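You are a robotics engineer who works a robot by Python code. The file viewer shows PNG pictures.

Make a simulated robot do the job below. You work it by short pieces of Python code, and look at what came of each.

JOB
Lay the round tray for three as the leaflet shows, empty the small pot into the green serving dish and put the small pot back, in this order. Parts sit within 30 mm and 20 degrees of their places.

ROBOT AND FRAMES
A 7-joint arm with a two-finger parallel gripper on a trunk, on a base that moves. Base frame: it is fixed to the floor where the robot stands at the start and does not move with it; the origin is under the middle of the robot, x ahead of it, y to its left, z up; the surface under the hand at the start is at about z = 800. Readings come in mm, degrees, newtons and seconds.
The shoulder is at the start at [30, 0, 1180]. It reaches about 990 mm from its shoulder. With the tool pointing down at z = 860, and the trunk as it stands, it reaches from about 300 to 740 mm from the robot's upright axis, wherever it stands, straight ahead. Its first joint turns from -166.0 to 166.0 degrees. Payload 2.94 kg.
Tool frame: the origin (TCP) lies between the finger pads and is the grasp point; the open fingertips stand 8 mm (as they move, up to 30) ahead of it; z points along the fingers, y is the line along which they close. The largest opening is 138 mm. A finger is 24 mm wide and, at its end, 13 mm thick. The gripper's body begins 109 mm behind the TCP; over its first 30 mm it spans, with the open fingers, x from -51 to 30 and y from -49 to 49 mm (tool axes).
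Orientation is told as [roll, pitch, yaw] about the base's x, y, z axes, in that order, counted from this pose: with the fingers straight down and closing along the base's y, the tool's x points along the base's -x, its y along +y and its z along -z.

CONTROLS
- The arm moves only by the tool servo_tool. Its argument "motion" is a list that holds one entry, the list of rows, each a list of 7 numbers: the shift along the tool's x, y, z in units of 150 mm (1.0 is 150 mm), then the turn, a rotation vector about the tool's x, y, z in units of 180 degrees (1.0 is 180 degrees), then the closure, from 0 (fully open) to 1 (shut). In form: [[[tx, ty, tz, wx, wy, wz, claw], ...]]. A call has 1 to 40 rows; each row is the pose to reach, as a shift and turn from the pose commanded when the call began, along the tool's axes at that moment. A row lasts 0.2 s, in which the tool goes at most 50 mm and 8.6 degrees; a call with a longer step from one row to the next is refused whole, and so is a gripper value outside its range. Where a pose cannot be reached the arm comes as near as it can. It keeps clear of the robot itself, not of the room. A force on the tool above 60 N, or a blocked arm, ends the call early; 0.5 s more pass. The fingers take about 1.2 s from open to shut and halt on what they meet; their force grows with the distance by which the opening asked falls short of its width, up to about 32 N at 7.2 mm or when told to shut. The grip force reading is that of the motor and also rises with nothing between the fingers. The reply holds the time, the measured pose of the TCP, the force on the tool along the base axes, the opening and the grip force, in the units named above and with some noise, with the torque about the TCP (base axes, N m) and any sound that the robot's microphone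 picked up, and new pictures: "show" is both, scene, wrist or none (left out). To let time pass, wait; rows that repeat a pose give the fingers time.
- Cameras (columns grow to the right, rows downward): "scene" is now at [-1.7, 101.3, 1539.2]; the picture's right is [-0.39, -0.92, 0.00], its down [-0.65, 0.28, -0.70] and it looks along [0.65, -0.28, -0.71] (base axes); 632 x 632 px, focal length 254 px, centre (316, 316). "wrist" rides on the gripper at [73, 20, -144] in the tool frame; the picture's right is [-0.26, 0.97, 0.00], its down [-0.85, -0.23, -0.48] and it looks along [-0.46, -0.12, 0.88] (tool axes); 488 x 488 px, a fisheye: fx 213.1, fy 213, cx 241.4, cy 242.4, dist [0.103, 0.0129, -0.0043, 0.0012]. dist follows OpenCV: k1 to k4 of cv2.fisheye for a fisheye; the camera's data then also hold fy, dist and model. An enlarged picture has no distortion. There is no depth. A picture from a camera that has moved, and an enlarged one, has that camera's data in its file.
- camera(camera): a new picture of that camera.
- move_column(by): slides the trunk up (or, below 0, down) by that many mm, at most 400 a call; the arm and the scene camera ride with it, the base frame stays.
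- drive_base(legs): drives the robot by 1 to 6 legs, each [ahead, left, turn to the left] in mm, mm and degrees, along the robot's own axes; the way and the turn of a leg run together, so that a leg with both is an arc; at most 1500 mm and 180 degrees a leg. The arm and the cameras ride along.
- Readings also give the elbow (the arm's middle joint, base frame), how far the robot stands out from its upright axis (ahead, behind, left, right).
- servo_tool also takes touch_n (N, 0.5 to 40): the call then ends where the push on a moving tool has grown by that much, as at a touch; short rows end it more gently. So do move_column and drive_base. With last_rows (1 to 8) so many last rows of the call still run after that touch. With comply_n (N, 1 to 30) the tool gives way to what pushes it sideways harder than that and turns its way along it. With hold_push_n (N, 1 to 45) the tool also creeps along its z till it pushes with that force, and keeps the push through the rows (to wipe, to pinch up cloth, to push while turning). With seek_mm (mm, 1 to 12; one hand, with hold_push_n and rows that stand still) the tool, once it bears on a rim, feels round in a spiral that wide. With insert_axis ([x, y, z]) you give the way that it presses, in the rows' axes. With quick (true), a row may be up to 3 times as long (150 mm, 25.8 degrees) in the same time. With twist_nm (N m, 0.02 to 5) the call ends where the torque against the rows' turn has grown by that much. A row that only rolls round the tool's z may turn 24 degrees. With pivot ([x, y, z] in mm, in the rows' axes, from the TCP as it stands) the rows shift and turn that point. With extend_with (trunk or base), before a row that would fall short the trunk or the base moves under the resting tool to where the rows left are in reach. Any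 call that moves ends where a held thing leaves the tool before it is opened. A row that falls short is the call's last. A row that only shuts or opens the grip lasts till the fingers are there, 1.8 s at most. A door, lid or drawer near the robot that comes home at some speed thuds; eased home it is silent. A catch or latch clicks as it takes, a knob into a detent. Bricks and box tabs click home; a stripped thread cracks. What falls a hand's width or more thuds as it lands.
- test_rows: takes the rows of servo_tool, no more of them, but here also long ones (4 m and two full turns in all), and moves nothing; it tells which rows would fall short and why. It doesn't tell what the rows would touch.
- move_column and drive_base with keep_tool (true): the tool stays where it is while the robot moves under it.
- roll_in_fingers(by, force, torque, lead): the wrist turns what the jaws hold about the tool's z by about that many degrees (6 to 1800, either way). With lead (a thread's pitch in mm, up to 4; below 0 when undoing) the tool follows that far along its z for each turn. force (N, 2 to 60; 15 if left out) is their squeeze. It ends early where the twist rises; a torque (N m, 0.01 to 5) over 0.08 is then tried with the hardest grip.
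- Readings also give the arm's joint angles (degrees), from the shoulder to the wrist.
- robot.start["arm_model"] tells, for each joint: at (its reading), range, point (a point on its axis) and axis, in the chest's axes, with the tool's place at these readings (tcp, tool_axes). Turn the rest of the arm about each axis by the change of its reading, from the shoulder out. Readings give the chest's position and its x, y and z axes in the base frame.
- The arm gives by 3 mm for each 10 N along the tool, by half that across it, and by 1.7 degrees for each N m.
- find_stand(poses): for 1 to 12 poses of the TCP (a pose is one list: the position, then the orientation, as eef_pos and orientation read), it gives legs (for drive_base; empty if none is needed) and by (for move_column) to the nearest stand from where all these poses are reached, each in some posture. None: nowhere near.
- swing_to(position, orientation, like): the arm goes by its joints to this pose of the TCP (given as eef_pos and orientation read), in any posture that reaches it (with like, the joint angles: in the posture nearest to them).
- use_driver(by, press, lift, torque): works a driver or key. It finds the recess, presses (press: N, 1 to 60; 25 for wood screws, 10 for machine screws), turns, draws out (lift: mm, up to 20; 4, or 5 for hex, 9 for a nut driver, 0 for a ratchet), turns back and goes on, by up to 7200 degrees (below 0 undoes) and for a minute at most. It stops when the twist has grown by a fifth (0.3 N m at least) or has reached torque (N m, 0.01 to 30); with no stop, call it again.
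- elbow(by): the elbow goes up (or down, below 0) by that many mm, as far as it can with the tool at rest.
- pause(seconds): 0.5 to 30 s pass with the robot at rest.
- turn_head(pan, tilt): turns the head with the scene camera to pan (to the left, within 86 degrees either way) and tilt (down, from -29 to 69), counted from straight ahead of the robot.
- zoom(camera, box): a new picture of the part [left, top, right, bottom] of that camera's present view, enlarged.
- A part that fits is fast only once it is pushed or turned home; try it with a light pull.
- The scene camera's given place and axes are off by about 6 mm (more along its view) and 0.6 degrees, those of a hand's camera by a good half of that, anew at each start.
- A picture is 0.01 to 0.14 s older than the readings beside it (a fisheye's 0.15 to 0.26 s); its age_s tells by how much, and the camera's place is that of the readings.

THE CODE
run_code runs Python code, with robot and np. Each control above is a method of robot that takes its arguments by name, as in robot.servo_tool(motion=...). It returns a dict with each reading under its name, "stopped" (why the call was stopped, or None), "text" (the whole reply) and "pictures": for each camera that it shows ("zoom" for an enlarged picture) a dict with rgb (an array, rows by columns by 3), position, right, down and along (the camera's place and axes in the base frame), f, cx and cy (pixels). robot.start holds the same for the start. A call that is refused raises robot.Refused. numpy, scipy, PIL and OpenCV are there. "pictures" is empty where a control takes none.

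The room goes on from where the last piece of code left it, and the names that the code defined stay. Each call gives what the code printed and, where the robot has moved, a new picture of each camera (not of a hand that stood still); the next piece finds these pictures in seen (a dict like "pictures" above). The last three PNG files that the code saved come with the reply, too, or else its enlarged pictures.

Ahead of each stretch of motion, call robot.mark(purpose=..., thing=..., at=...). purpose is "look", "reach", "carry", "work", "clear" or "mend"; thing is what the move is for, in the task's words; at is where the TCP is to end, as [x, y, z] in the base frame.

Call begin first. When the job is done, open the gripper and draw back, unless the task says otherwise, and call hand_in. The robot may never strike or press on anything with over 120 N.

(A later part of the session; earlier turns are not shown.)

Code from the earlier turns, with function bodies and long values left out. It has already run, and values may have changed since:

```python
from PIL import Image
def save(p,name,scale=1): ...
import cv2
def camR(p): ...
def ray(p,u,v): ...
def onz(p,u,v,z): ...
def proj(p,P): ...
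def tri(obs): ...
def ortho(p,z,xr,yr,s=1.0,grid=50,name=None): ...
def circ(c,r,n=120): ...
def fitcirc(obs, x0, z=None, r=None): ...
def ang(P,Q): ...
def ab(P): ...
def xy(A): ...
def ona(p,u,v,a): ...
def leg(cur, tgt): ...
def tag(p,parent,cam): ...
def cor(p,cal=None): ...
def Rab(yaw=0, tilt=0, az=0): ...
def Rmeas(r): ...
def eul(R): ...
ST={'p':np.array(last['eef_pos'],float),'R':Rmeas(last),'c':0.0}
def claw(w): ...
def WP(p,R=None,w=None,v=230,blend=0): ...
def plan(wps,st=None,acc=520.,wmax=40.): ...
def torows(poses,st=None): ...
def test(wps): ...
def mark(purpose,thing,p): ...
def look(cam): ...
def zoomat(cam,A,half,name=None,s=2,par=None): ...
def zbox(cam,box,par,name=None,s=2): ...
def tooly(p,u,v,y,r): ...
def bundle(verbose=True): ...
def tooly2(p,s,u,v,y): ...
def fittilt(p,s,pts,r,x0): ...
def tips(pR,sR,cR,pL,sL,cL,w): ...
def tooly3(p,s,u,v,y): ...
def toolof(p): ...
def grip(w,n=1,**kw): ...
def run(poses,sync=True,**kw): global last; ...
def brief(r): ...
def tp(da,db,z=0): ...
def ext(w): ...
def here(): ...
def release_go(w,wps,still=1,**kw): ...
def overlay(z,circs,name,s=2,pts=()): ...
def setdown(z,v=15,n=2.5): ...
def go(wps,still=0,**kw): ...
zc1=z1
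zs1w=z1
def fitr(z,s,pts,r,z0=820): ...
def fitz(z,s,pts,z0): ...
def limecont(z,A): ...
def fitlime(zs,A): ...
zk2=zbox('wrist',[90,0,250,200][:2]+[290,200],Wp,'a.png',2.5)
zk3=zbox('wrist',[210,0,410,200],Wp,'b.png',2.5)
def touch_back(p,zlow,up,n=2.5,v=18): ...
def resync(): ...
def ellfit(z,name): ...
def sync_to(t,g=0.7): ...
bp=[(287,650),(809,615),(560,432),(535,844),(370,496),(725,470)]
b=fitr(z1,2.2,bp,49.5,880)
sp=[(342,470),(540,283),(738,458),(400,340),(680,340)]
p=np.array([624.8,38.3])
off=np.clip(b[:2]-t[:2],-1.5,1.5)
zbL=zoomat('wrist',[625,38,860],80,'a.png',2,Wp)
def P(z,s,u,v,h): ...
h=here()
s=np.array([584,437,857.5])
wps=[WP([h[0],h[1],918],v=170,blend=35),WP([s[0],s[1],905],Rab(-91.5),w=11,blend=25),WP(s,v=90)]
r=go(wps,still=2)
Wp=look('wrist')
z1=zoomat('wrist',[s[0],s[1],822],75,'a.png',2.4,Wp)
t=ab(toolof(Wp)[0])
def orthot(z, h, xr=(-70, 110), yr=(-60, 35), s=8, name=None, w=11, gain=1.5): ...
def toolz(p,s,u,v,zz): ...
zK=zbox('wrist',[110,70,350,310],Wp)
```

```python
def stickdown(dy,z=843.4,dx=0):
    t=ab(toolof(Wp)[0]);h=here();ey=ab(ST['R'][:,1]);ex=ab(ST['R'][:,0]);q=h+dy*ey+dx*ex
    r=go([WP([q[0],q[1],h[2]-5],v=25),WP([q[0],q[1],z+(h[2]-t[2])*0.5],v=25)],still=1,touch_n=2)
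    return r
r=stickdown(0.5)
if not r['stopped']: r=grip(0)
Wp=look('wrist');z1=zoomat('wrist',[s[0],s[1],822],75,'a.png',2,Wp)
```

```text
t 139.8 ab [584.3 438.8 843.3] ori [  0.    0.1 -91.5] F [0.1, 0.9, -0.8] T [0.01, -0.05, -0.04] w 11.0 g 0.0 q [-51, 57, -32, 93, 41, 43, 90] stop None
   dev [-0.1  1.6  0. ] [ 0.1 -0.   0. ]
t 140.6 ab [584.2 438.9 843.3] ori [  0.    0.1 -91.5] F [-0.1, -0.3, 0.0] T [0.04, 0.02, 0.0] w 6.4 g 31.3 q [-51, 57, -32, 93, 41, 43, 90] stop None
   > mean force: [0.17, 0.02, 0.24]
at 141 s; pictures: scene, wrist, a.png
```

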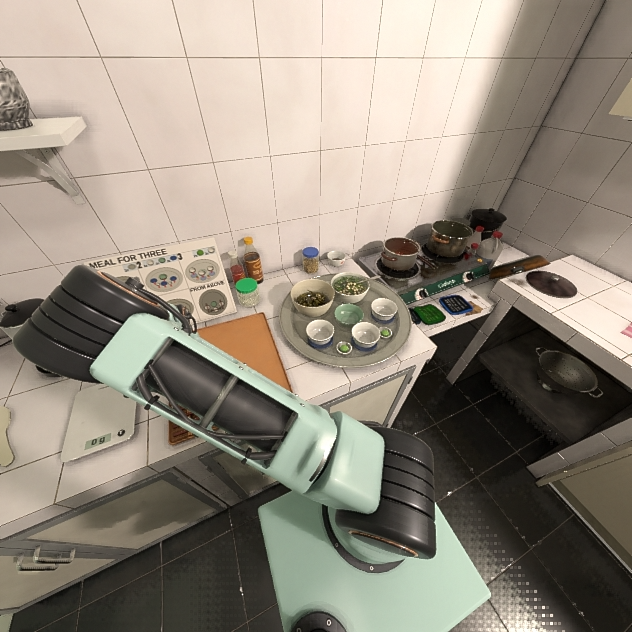

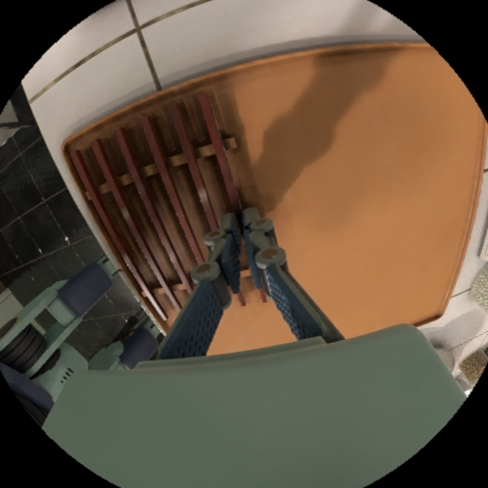

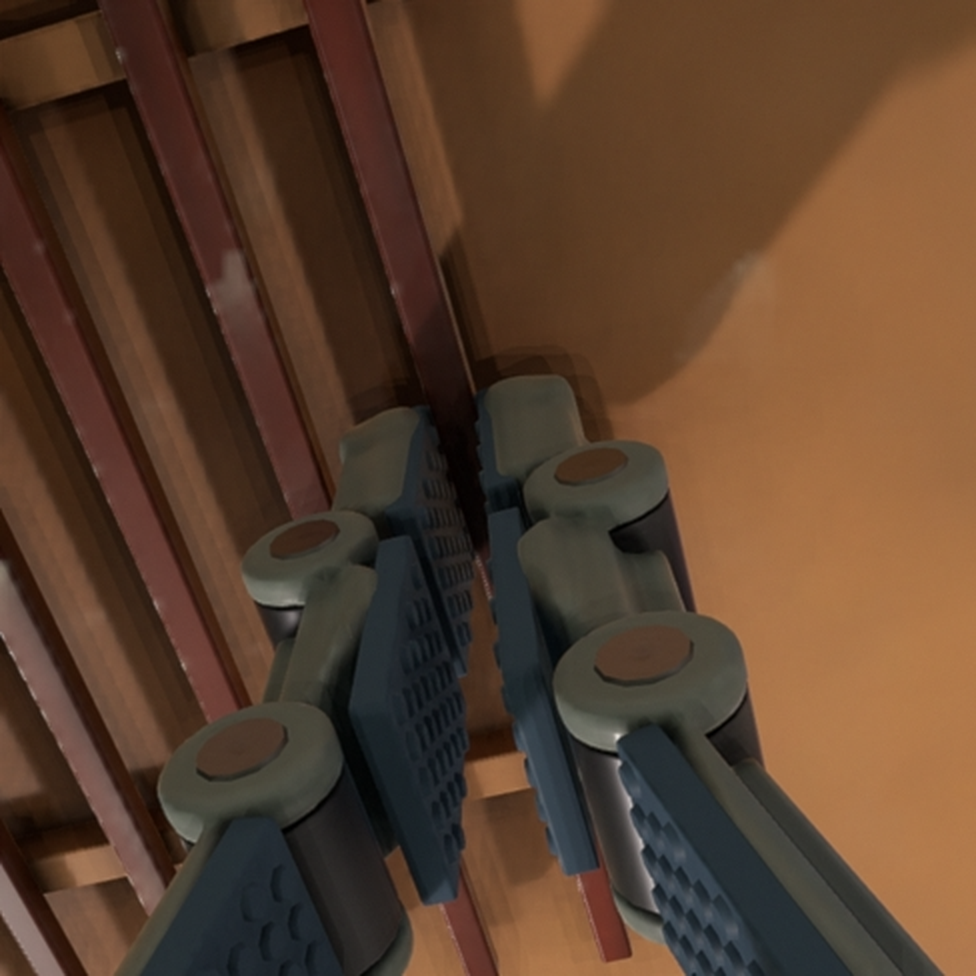

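```python
BW={'R':np.array([634.3,-240.3]),'F':np.array([549.2,-105.2]),'L':np.array([624.5,39.3])}
def carry_stick(p,yaw,pre=(0,0)):
    h=here();mark('carry','chopstick',[p[0],p[1],889])
    return go([WP([h[0],h[1],905],v=150,blend=35),WP([h[0]*0.7+p[0]*0.3,h[1]*0.7+p[1]*0.3,935],Rab(-91.5*0.7+yaw*0.3),blend=60),WP([p[0]+pre[0],p[1]+pre[1],932],Rab(yaw),blend=22),WP([p[0],p[1],896],v=90)],still=2)
p=BW['R']+[-4.5,-12]
r=carry_stick(p,1)
Wp=look('wrist');zK=zbox('wrist',[120,70,360,310],Wp,'b.png',2);t=ab(toolof(Wp)[0]);print(t)
raw,xs,ys=orthot(zK,862,xr=(-105,115),yr=(-70,75),s=5,name='a.png',w=6.4,gain=1)
```

```text
t 145.3 ab [ 628.4 -252.5  897.2] ori [-0.3 -0.1  0.9] F [-0.6, 0.0, -0.1] T [0.01, -0.01, 0.01] w 6.4 g 31.1 q [34, 69, -16, 46, 16, 66, -47] stop None
   > mean force: [0.01, -0.48, 0.18]
   dev [-1.4 -0.2  1.2] [-0.3  0.  -0.1]
[ 628.99814795 -253.32858681  897.40069542]
at 145 s; pictures: scene, wrist, b.png, a.png
```

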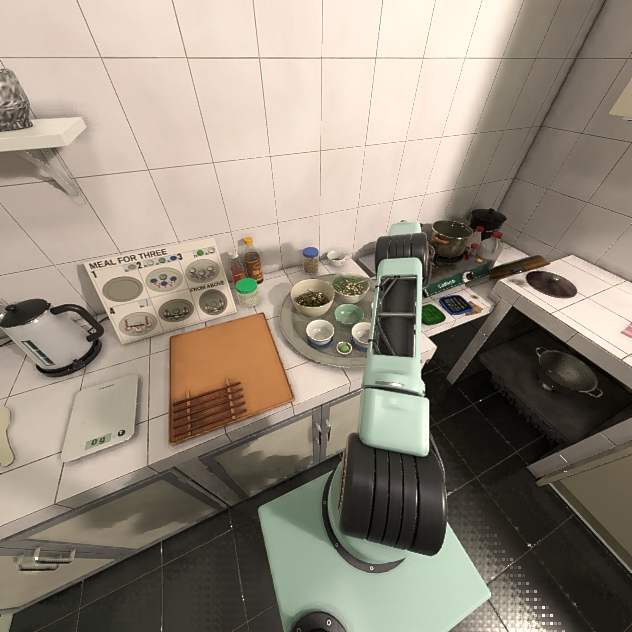

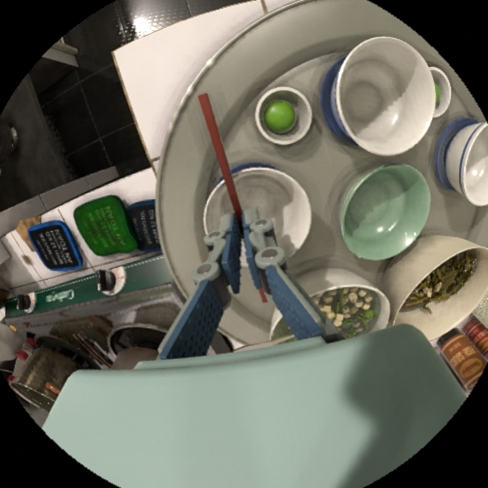

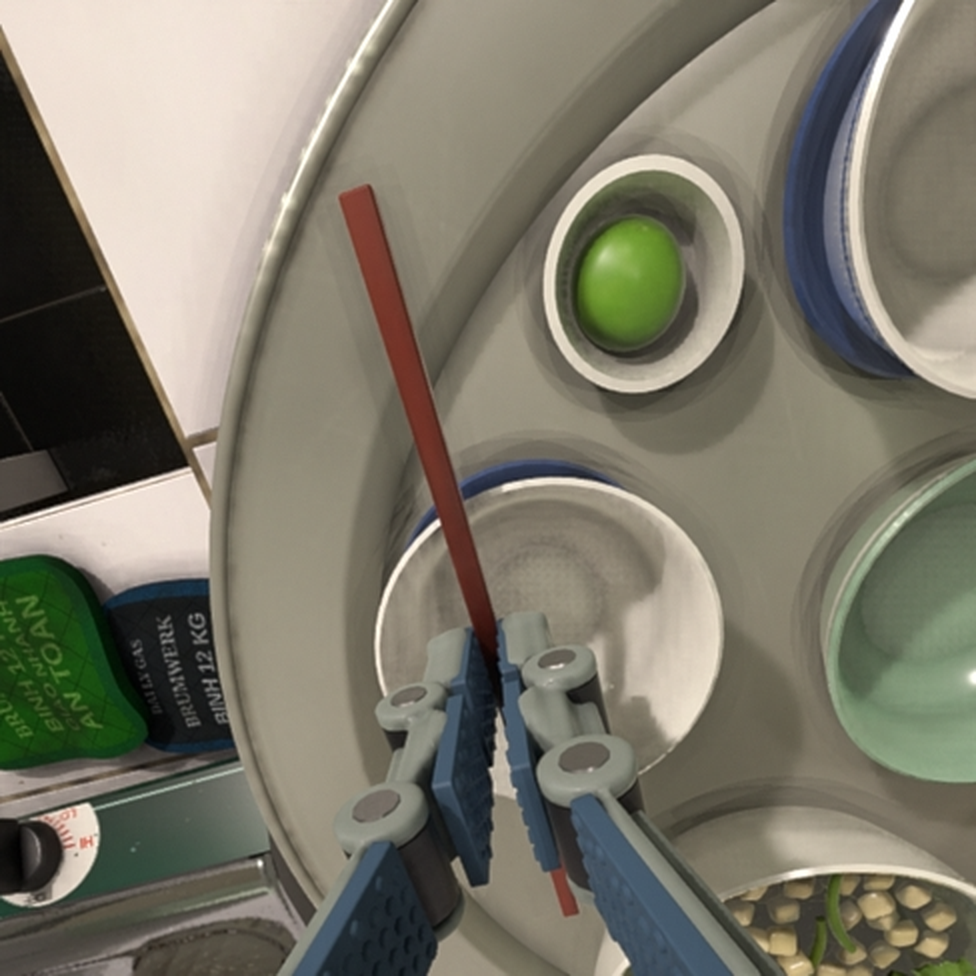

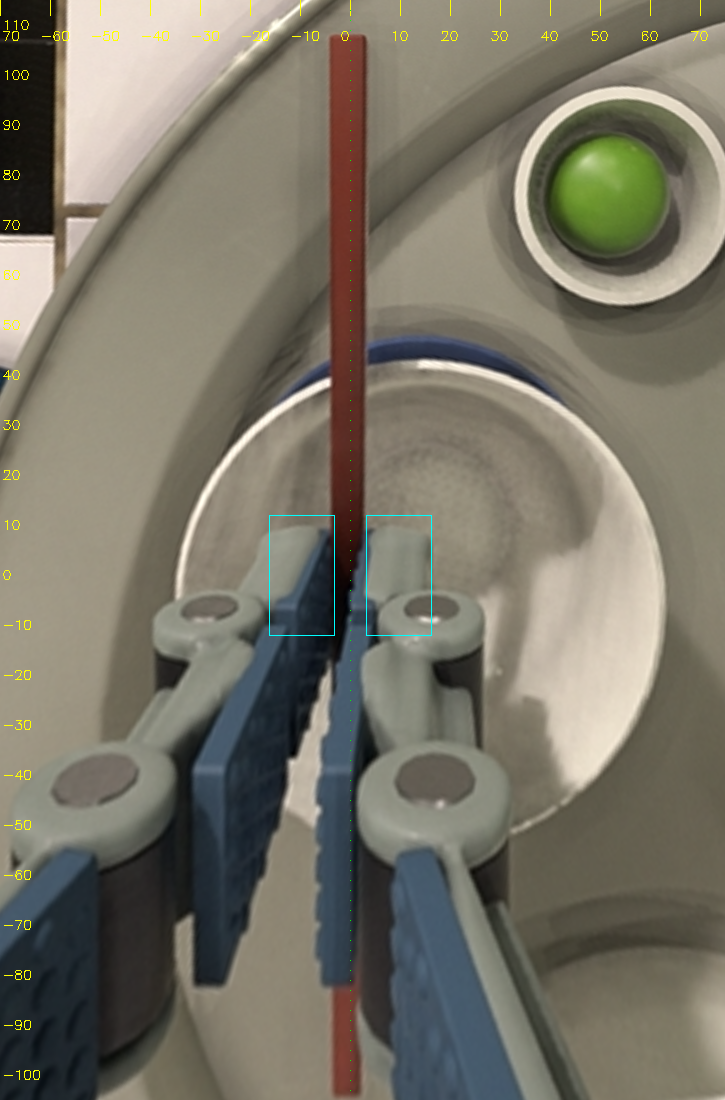

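```python
def stickset(dy,dx=0,zlow=885):
    h=here();ey=ab(ST['R'][:,1]);ex=ab(ST['R'][:,0]);q=h+dy*ey+dx*ex
    return go([WP([q[0],q[1],893],v=20),WP([q[0],q[1],zlow],v=9)],touch_n=1.6)
r=stickset(1.5)
if r['stopped'] and r['eef_pos'][2]<893:
    mark('clear','chopstick',here());r=grip(11)
Wp=look('wrist');zK=zbox('wrist',[120,70,360,310],Wp);t=ab(toolof(Wp)[0]);print(t)
raw,xs,ys=orthot(zK,867,xr=(-105,115),yr=(-70,75),s=5,name='a.png',w=11,gain=1)
```

```text
t 147.1 ab [ 629.3 -249.8  889. ] ori [-0.3  0.   0.9] F [-0.4, -0.5, 0.4] T [0.02, -0.01, -0.02] w 6.4 g 31.4 q [34, 69, -16, 47, 16, 66, -47] stop stopped in row 6: the force on the tool changed by as much as was asked; the commanded pose now lies on the row's line, as far along as the tool got
   > stopped in row 6: the force on the tool changed by as much as was asked; the commanded pose now lies on the row's line, as far along as the tool got
t 147.6 ab [ 629.3 -249.8  888.9] ori [-0.3  0.   0.9] F [0.3, 0.4, -0.3] T [0.02, 0.02, 0.02] w 10.7 g 0.1 q [34, 69, -16, 47, 16, 66, -47] stop None
   > mean force: [-0.01, 0.11, 0.27]
[ 629.25659422 -251.44237051  889.90584082]
at 148 s; pictures: scene, wrist, a.png
```

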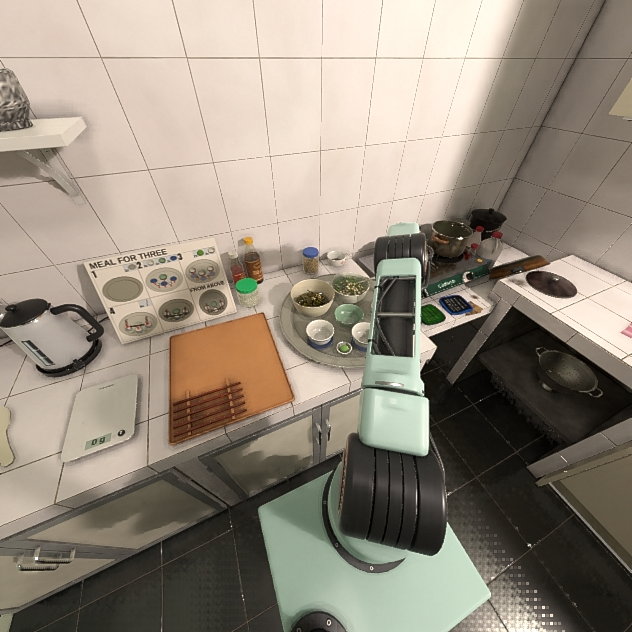

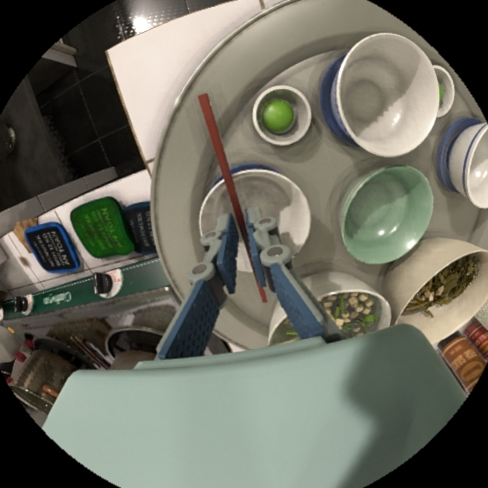

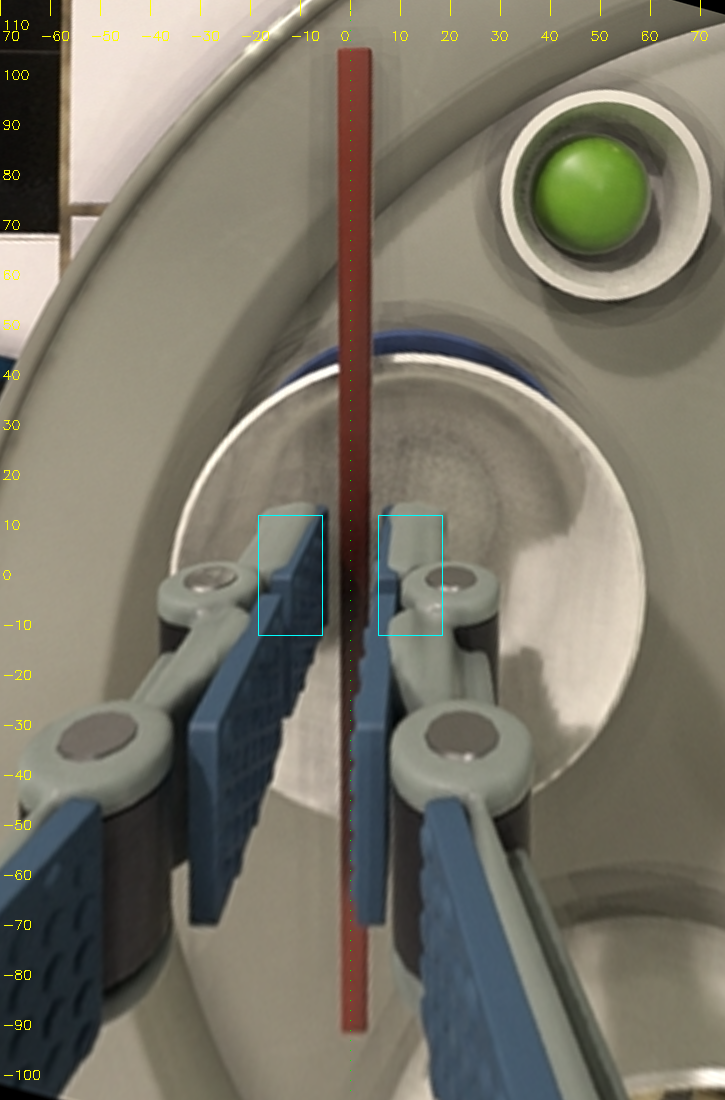

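```python
KA=[584.2,560.9,537.3,513.6,490.2,466.8]
def to_stick(i):
    global Wp,zK,t
    h=here();s=np.array([KA[i],438+0.7*i,857])
    mark('reach','chopstick',[s[0],s[1],843])
    r=go([WP([h[0],h[1],h[2]+12],v=45),WP([h[0],h[1],932],v=150,blend=22),WP([s[0],s[1],905],Rab(-91.5),w=11,blend=28),WP(s,v=90)],still=2)
    Wp=look('wrist');zK=zbox('wrist',[110,70,350,310],Wp);t=ab(toolof(Wp)[0]);print(t)
    return orthot(zK,821.5,xr=(-25,115),yr=(-50,25),s=8,name='a.png')
raw,xs,ys=to_stick(1)
```

```text
t 152.5 ab [559.1 438.2 857.2] ori [  0.1   0.  -91.3] F [-0.3, -0.8, 0.3] T [-0.01, 0.02, 0.01] w 10.7 g 0.0 q [-53, 53, -32, 98, 40, 41, 91] stop None
   > mean force: [-0.12, -0.19, -0.2]
   dev [-1.8 -0.5  0.2] [-0.  -0.1  0.2]
[557.66851131 438.96626481 857.77773395]
at 153 s; pictures: scene, wrist, a.png
```

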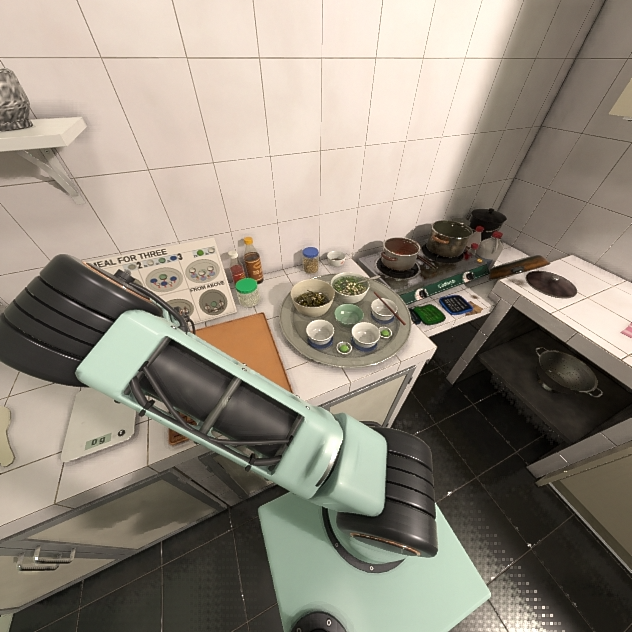

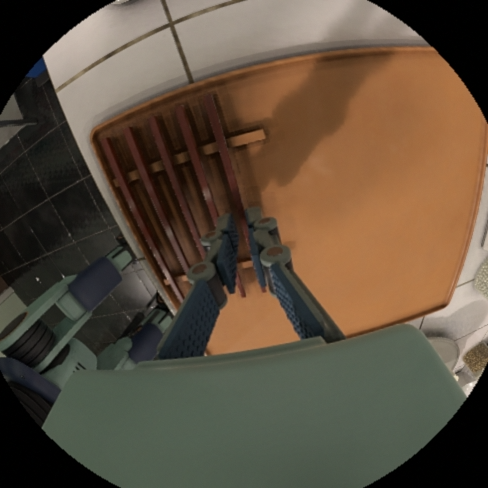

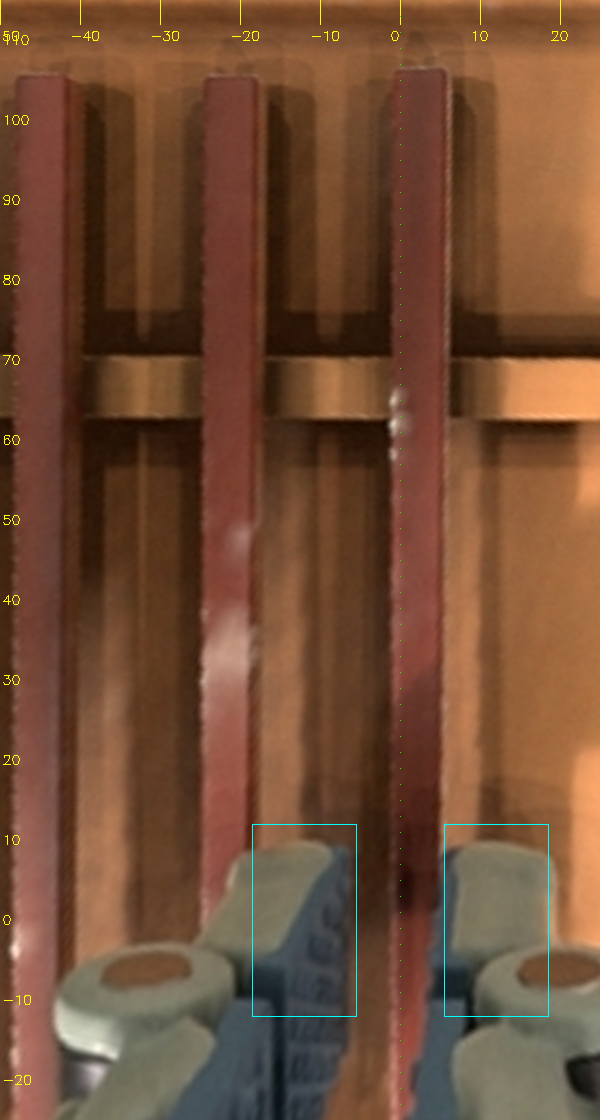

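```python
def grab_stick(dy):
    r=stickdown(dy)
    if r['stopped']: return False
    r=grip(0); return 4.5<r['width']<7.5
def look_bowl(h=867,yr=(-70,70)):
    global Wp,zK,t
    Wp=look('wrist');zK=zbox('wrist',[120,70,360,310],Wp);t=ab(toolof(Wp)[0]);print(t)
    return orthot(zK,h,xr=(-105,115),yr=yr,s=5,name='a.png',w=10.5,gain=1)
if grab_stick(1.3):
    p=np.array([629.3,-226.3]);r=carry_stick(p,1);look_bowl()
```

```text
t 153.7 ab [560.5 438.9 844.1] ori [  0.1   0.  -91.4] F [0.0, -0.1, 0.3] T [0.04, 0.03, 0.05] w 10.7 g 0.0 q [-52, 54, -31, 97, 41, 40, 90] stop None
   dev [-1.   0.4  1. ] [-0.  -0.1  0. ]
t 154.5 ab [560.4 438.9 844.1] ori [  0.1   0.  -91.4] F [0.0, 0.1, 0.3] T [0.06, 0.02, -0.05] w 6.2 g 31.2 q [-52, 54, -31, 98, 41, 40, 90] stop None
   > mean force: [0.03, -0.18, 0.14]
t 159.3 ab [ 629.4 -226.6  896.8] ori [ 0.2 -0.1  0.6] F [0.3, -0.4, -0.4] T [0.02, -0.04, -0.01] w 6.2 g 30.9 q [32, 66, -15, 53, 16, 63, -46] stop None
   > mean force: [-0.08, -0.35, -0.69]
[ 629.98675787 -228.4353566   898.40144294]
at 159 s; pictures: scene, wrist, a.png
```

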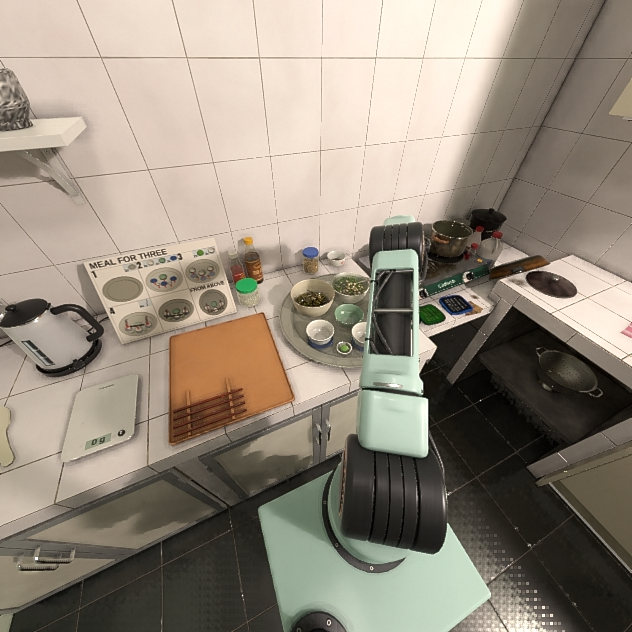

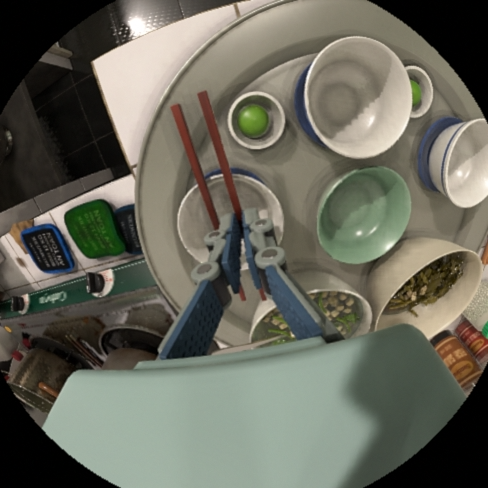

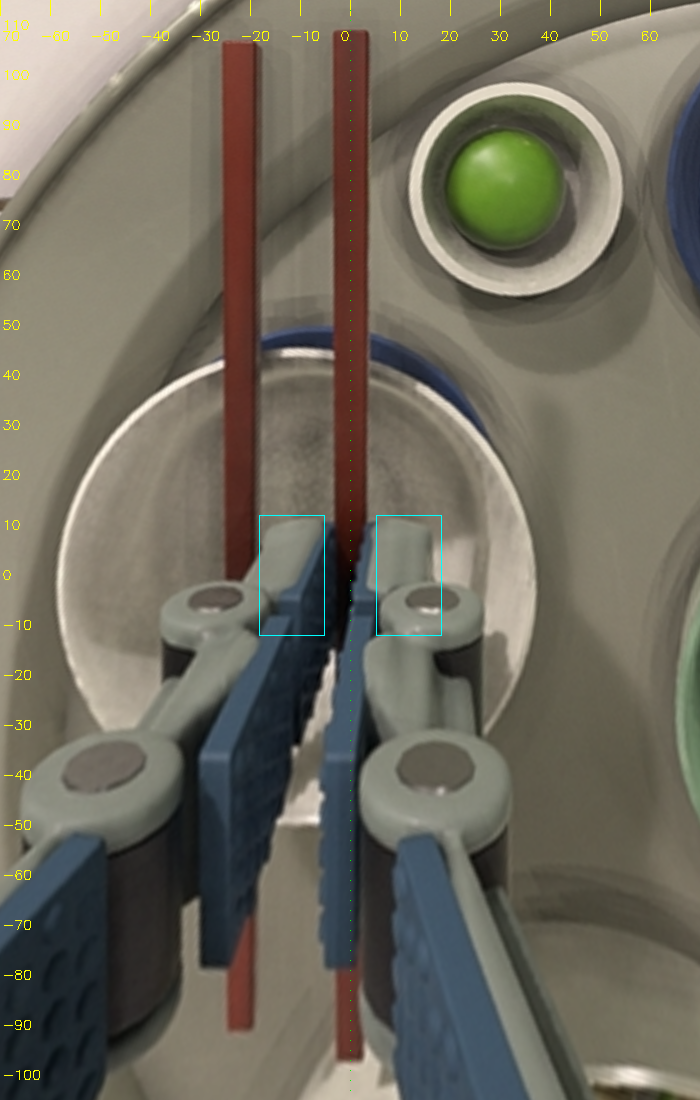

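```python
def lay(dy,dx=0):
    r=stickset(dy,dx)
    if r['stopped'] and r['eef_pos'][2]<893:
        mark('clear','chopstick',here());r=grip(11);return True
    return False
if lay(2.0):
    look_bowl();import shutil;shutil.copy('a.png','b.png')
    raw,xs,ys=to_stick(2)
```

```text
t 160.7 ab [ 629.4 -223.9  890.1] ori [ 0.2 -0.1  0.6] F [-0.1, -1.3, 0.8] T [0.05, -0.01, -0.01] w 6.2 g 31.6 q [32, 66, -15, 54, 16, 62, -46] stop stopped in row 5: the force on the tool changed by as much as was asked; the commanded pose now lies on the row's line, as far along as the tool got
   > stopped in row 5: the force on the tool changed by as much as was asked; the commanded pose now lies on the row's line, as far along as the tool got
t 161.2 ab [ 629.4 -223.8  890. ] ori [0.2 0.  0.6] F [-0.1, -0.4, 0.2] T [0.01, 0.01, 0.02] w 10.6 g 0.0 q [32, 66, -15, 54, 16, 62, -46] stop None
   > mean force: [0.13, -0.22, 0.05]
[ 629.59723893 -227.69722074  890.68961706]
t 166.2 ab [533.2 437.1 858. ] ori [  0.   -0.2 -91.1] F [0.3, 0.4, -0.2] T [-0.01, -0.01, 0.02] w 10.6 g 0.0 q [-55, 50, -31, 103, 40, 38, 91] stop None
   > mean force: [0.25, 0.18, -0.47]
   dev [-4.1 -2.3  1. ] [-0.2  0.1  0.4]
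[533.30361119 436.25429144 856.964614  ]
at 166 s; pictures: scene, wrist, b.png, a.png
```

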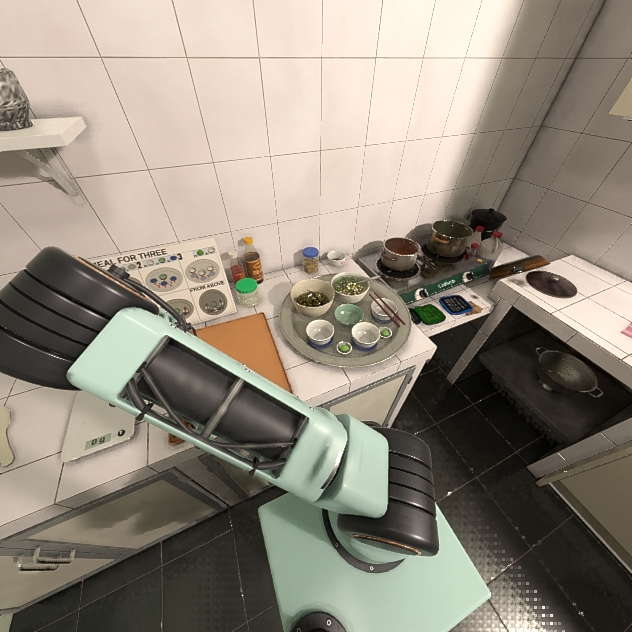

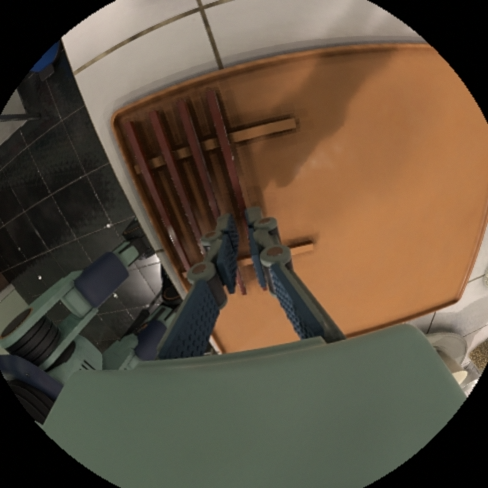

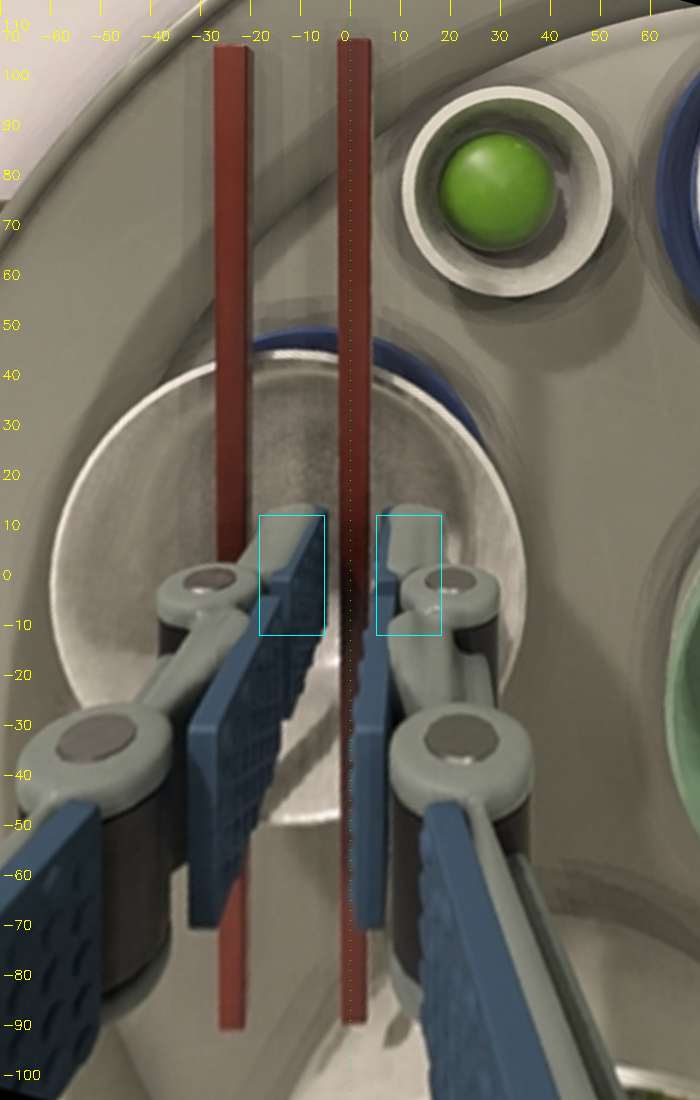

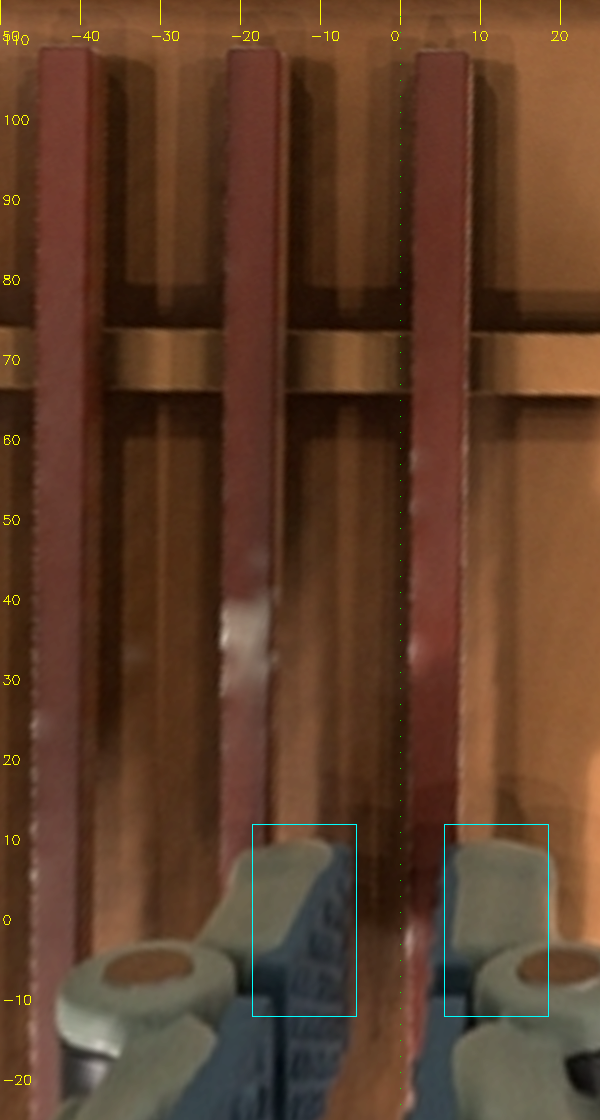

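```python
def stickdown(dy,z=843.4,dx=0):
    t=ab(toolof(Wp)[0]);h=here();ey=ab(ST['R'][:,1]);ex=ab(ST['R'][:,0]);q=h+dy*ey+dx*ex
    return go([WP([q[0],q[1],h[2]-2.5],v=14 if abs(dy)>2 else 25),WP([q[0],q[1],z+(h[2]-t[2])*0.5],v=25)],still=1,touch_n=2)
def grab_stick(dy,dx=0):
    r=stickdown(dy,dx=dx)
    if r['stopped']: return False
    r=grip(0); return 4.5<r['width']<7.5
def carry_front(p):
    h=here();mark('carry','chopstick',[p[0],p[1],889])
    return go([WP([h[0],h[1],920],v=150,blend=40),WP([p[0],p[1],922],Rab(-89),blend=20),WP([p[0],p[1],896],v=90)],still=2)
if grab_stick(3.5,2):
    p=BW['F']+[12,-7.5];r=carry_front(p);look_bowl()
```

```text
t 167.6 ab [538.9 440.2 843.9] ori [  0.   -0.2 -91.2] F [0.3, -0.4, -0.2] T [-0.01, -0.01, 0.04] w 10.6 g 0.1 q [-54, 52, -30, 102, 40, 38, 91] stop None
t 168.4 ab [538.9 440.1 843.8] ori [  0.   -0.2 -91.2] F [0.6, 0.2, -0.6] T [-0.01, -0.04, 0.02] w 6.3 g 31.0 q [-54, 52, -30, 102, 40, 38, 91] stop None
   > mean force: [-0.29, -0.04, -0.13]
t 172.5 ab [ 556.6 -113.9  893.9] ori [  0.   -0.2 -89.1] F [-0.1, -0.2, -0.1] T [-0.04, 0.01, 0.01] w 6.3 g 31.3 q [10, 51, -34, 93, 36, 47, 30] stop None
   > mean force: [0.32, -0.07, -0.63]
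   dev [-4.6 -1.2 -2.1] [-0.2  0.1 -0.1]
[ 556.54971114 -113.0723476   894.91564238]
at 173 s; pictures: scene, wrist, a.png
```

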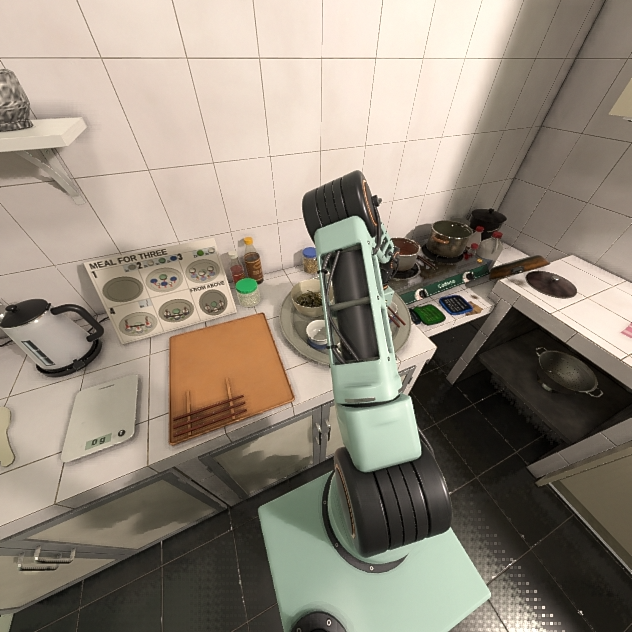

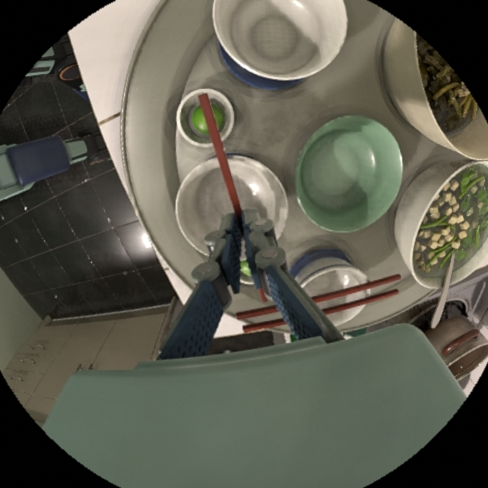

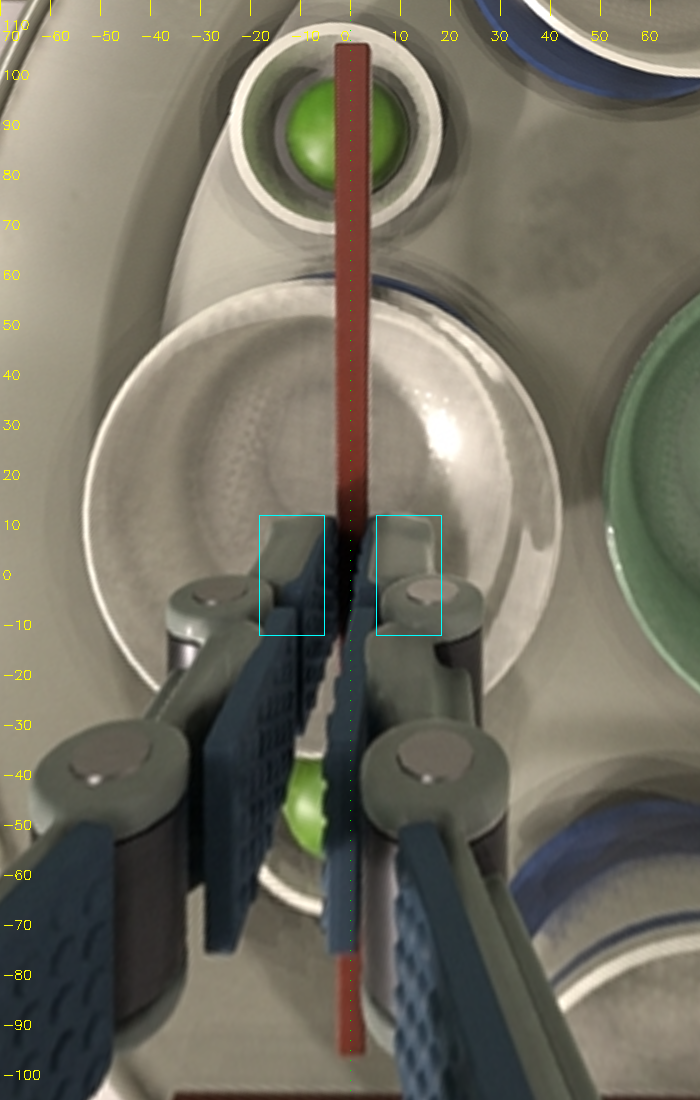

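```python
def stickset(dy,dx=0,zlow=885):
    h=here();ey=ab(ST['R'][:,1]);ex=ab(ST['R'][:,0]);q=h+dy*ey+dx*ex
    return go([WP([q[0],q[1],min(h[2]-1,894)],v=20),WP([q[0],q[1],zlow],v=9)],touch_n=1.6)
if lay(5.0,2):
    look_bowl();shutil.copy('a.png','b.png')
    raw,xs,ys=to_stick(3)
```

```text
t 174.2 ab [ 564.5 -110.4  890. ] ori [  0.   -0.2 -89.1] F [-0.8, -0.3, 0.1] T [-0.01, 0.02, -0.01] w 6.3 g 31.3 q [10, 52, -33, 91, 36, 48, 31] stop stopped in row 6: the force on the tool changed by as much as was asked; the commanded pose now lies on the row's line, as far along as the tool got
   > stopped in row 6: the force on the tool changed by as much as was asked; the commanded pose now lies on the row's line, as far along as the tool got
t 175.1 ab [ 564.7 -112.   890.4] ori [ -0.1  -0.2 -89.1] F [-1.2, -0.4, 1.1] T [-0.04, 0.02, -0.02] w 10.7 g 0.1 q [10, 52, -33, 91, 36, 48, 30] stop None
   > mean force: [0.03, -0.1, 0.02]
   dev [ 0.2 -1.5  0.4] [-0.1  0.2 -0.1]
[ 562.97060526 -111.13062035  891.21344205]
t 179.4 ab [513.7 440.9 859.1] ori [  0.    0.1 -91.7] F [-0.2, -0.5, -0.3] T [0.02, -0.02, 0.02] w 10.7 g 0.0 q [-56, 48, -30, 106, 39, 36, 92] stop None
   > mean force: [0.44, 0.0, -0.68]
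   dev [0.1 0.8 2.1] [ 0.1 -0.  -0.2]
[513.14850955 439.74570835 859.72648622]
at 179 s; pictures: scene, wrist, b.png, a.png
```

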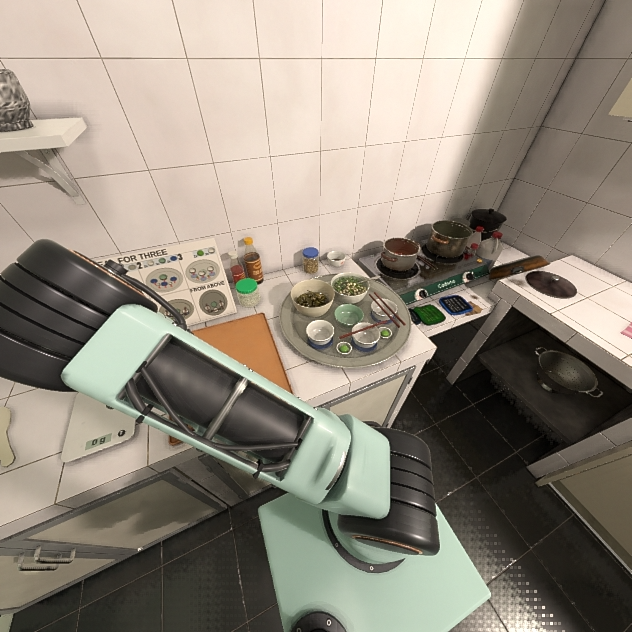

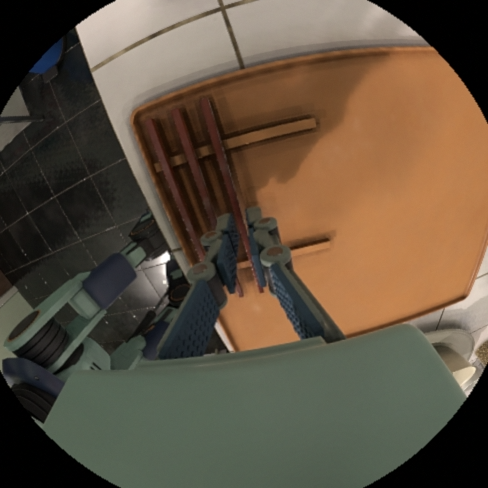

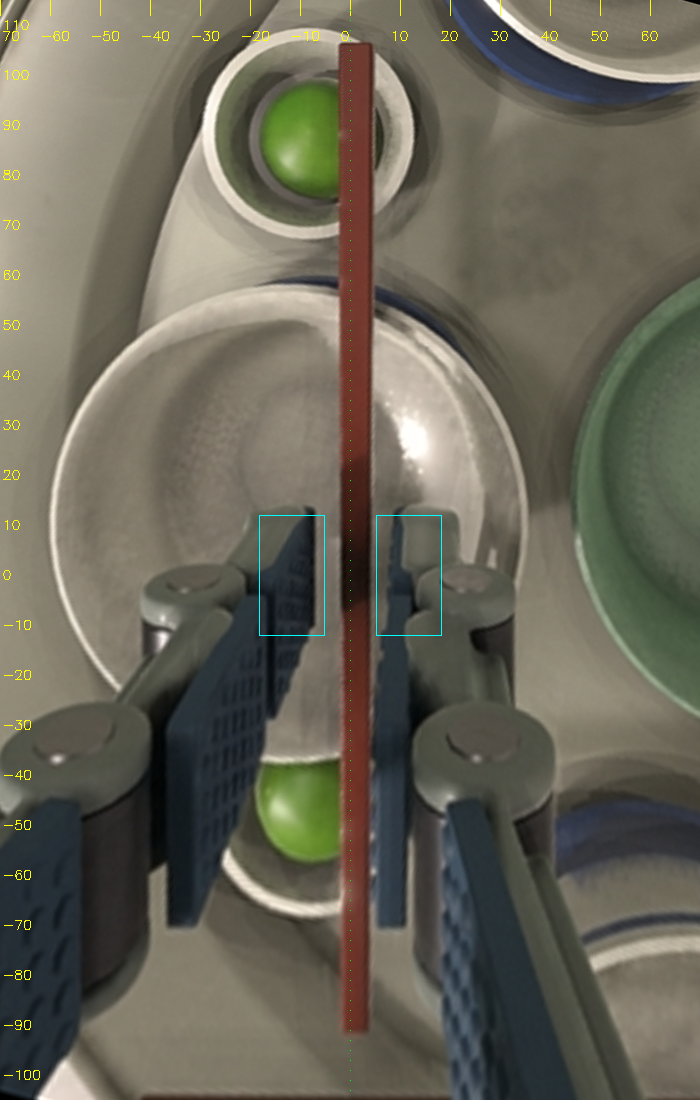

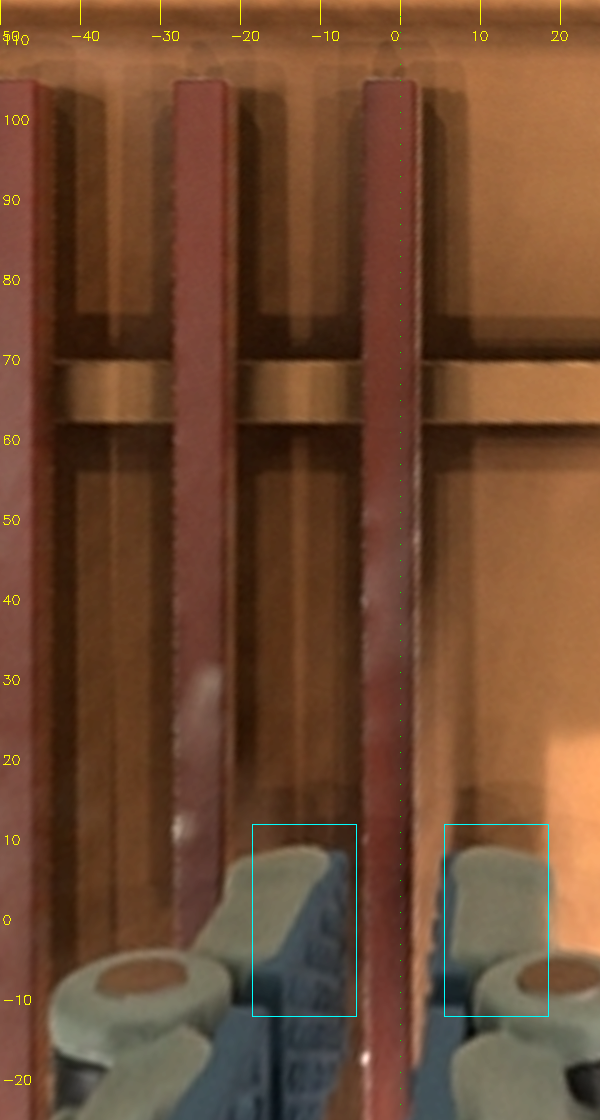

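```python
def lay(dy,dx=0):
    r=stickset(dy,dx)
    if r['stopped'] and r['eef_pos'][2]<893:
        mark('clear','chopstick',here());r=grip(12.6);return True
    return False
if grab_stick(-2.0,0):
    p=np.array([538.5,-111.5]);r=carry_front(p);look_bowl()
```

```text
t 180.6 ab [511.1 441.  842.8] ori [  0.    0.1 -91.6] F [-0.6, 0.1, -0.3] T [0.04, 0.03, 0.0] w 10.7 g 0.1 q [-55, 50, -29, 107, 42, 35, 91] stop None
t 181.4 ab [511.6 440.8 842.9] ori [  0.    0.1 -91.7] F [0.8, -0.1, 0.7] T [0.0, -0.01, -0.01] w 6.6 g 31.6 q [-55, 50, -29, 106, 42, 35, 91] stop None
   > mean force: [0.09, -0.09, 0.11]
t 185.5 ab [ 542.8 -108.9  896.7] ori [ -0.1   0.3 -88.8] F [0.2, -0.4, 0.1] T [-0.01, -0.01, 0.04] w 6.6 g 32.0 q [11, 50, -33, 96, 36, 46, 28] stop None
   > mean force: [-0.22, -0.16, -0.28]
   dev [4.3 2.6 0.7] [ 0.3 -0.   0.2]
[ 541.33637756 -111.02808076  896.03292494]
at 186 s; pictures: scene, wrist, a.png
```

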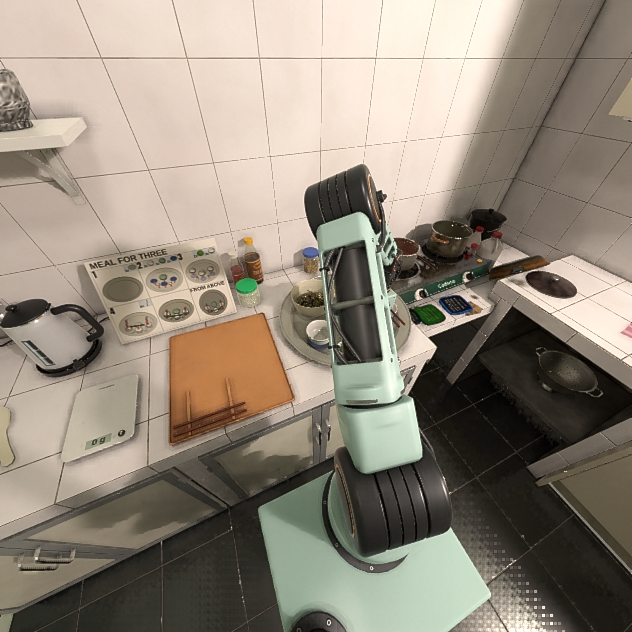

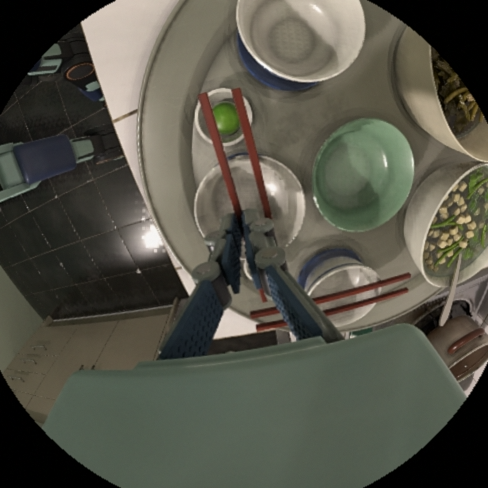

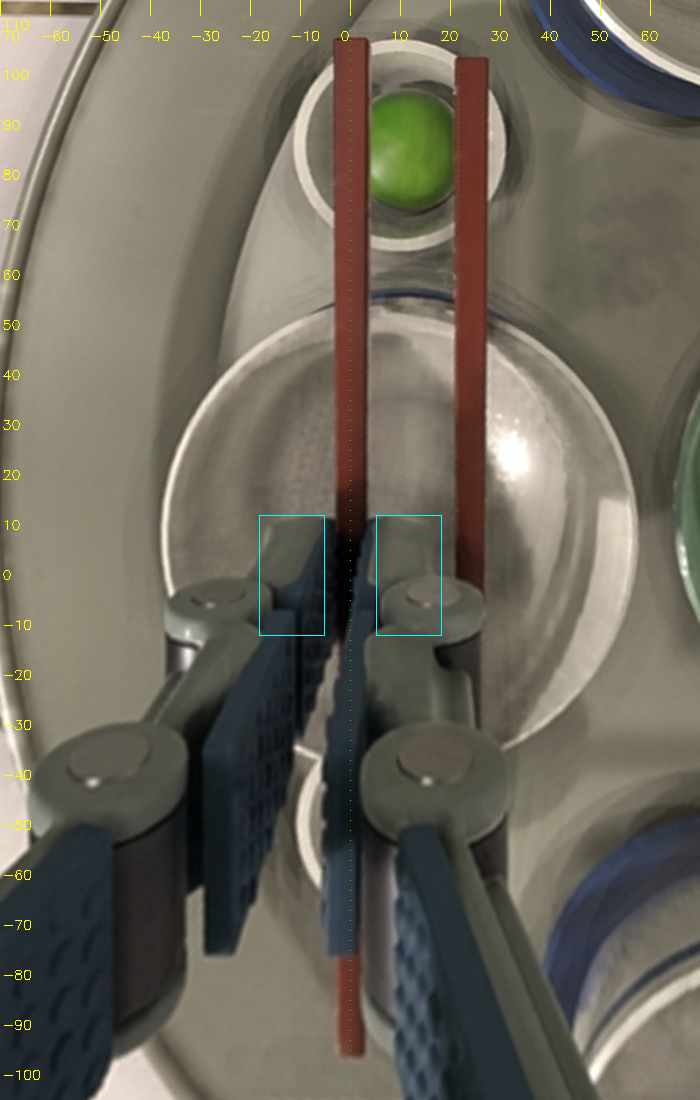

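```python
KA[4]=488.3;KA[5]=465
if lay(-2.2,-1):
    look_bowl();shutil.copy('a.png','b.png')
    raw,xs,ys=to_stick(4)
```

```text
t 187.1 ab [ 537.4 -112.4  890.1] ori [ -0.1   0.3 -88.9] F [-0.3, -0.8, 0.6] T [-0.01, 0.02, -0.01] w 6.6 g 31.2 q [11, 50, -33, 96, 36, 45, 28] stop stopped in row 6: the force on the tool changed by as much as was asked; the commanded pose now lies on the row's line, as far along as the tool got
   > stopped in row 6: the force on the tool changed by as much as was asked; the commanded pose now lies on the row's line, as far along as the tool got
t 187.7 ab [ 537.4 -112.3  890. ] ori [ -0.1   0.3 -88.9] F [0.2, 0.6, 0.9] T [-0.01, 0.03, -0.02] w 12.6 g 0.0 q [11, 50, -33, 96, 36, 45, 28] stop None
   > mean force: [-0.01, -0.45, 0.55]
[ 537.42344164 -112.41297126  891.39049935]
t 192.0 ab [489.3 438.6 854.1] ori [  0.    0.1 -91.2] F [-0.6, -0.2, -0.3] T [-0.04, -0.02, -0.02] w 10.9 g 0.0 q [-57, 46, -29, 111, 40, 33, 92] stop None
   > mean force: [0.53, -0.18, -0.66]
   dev [ 1.  -2.2 -2.9] [ 0.1 -0.   0.3]
[488.06459179 436.88690398 855.4241918 ]
at 192 s; pictures: scene, wrist, b.png, a.png
```

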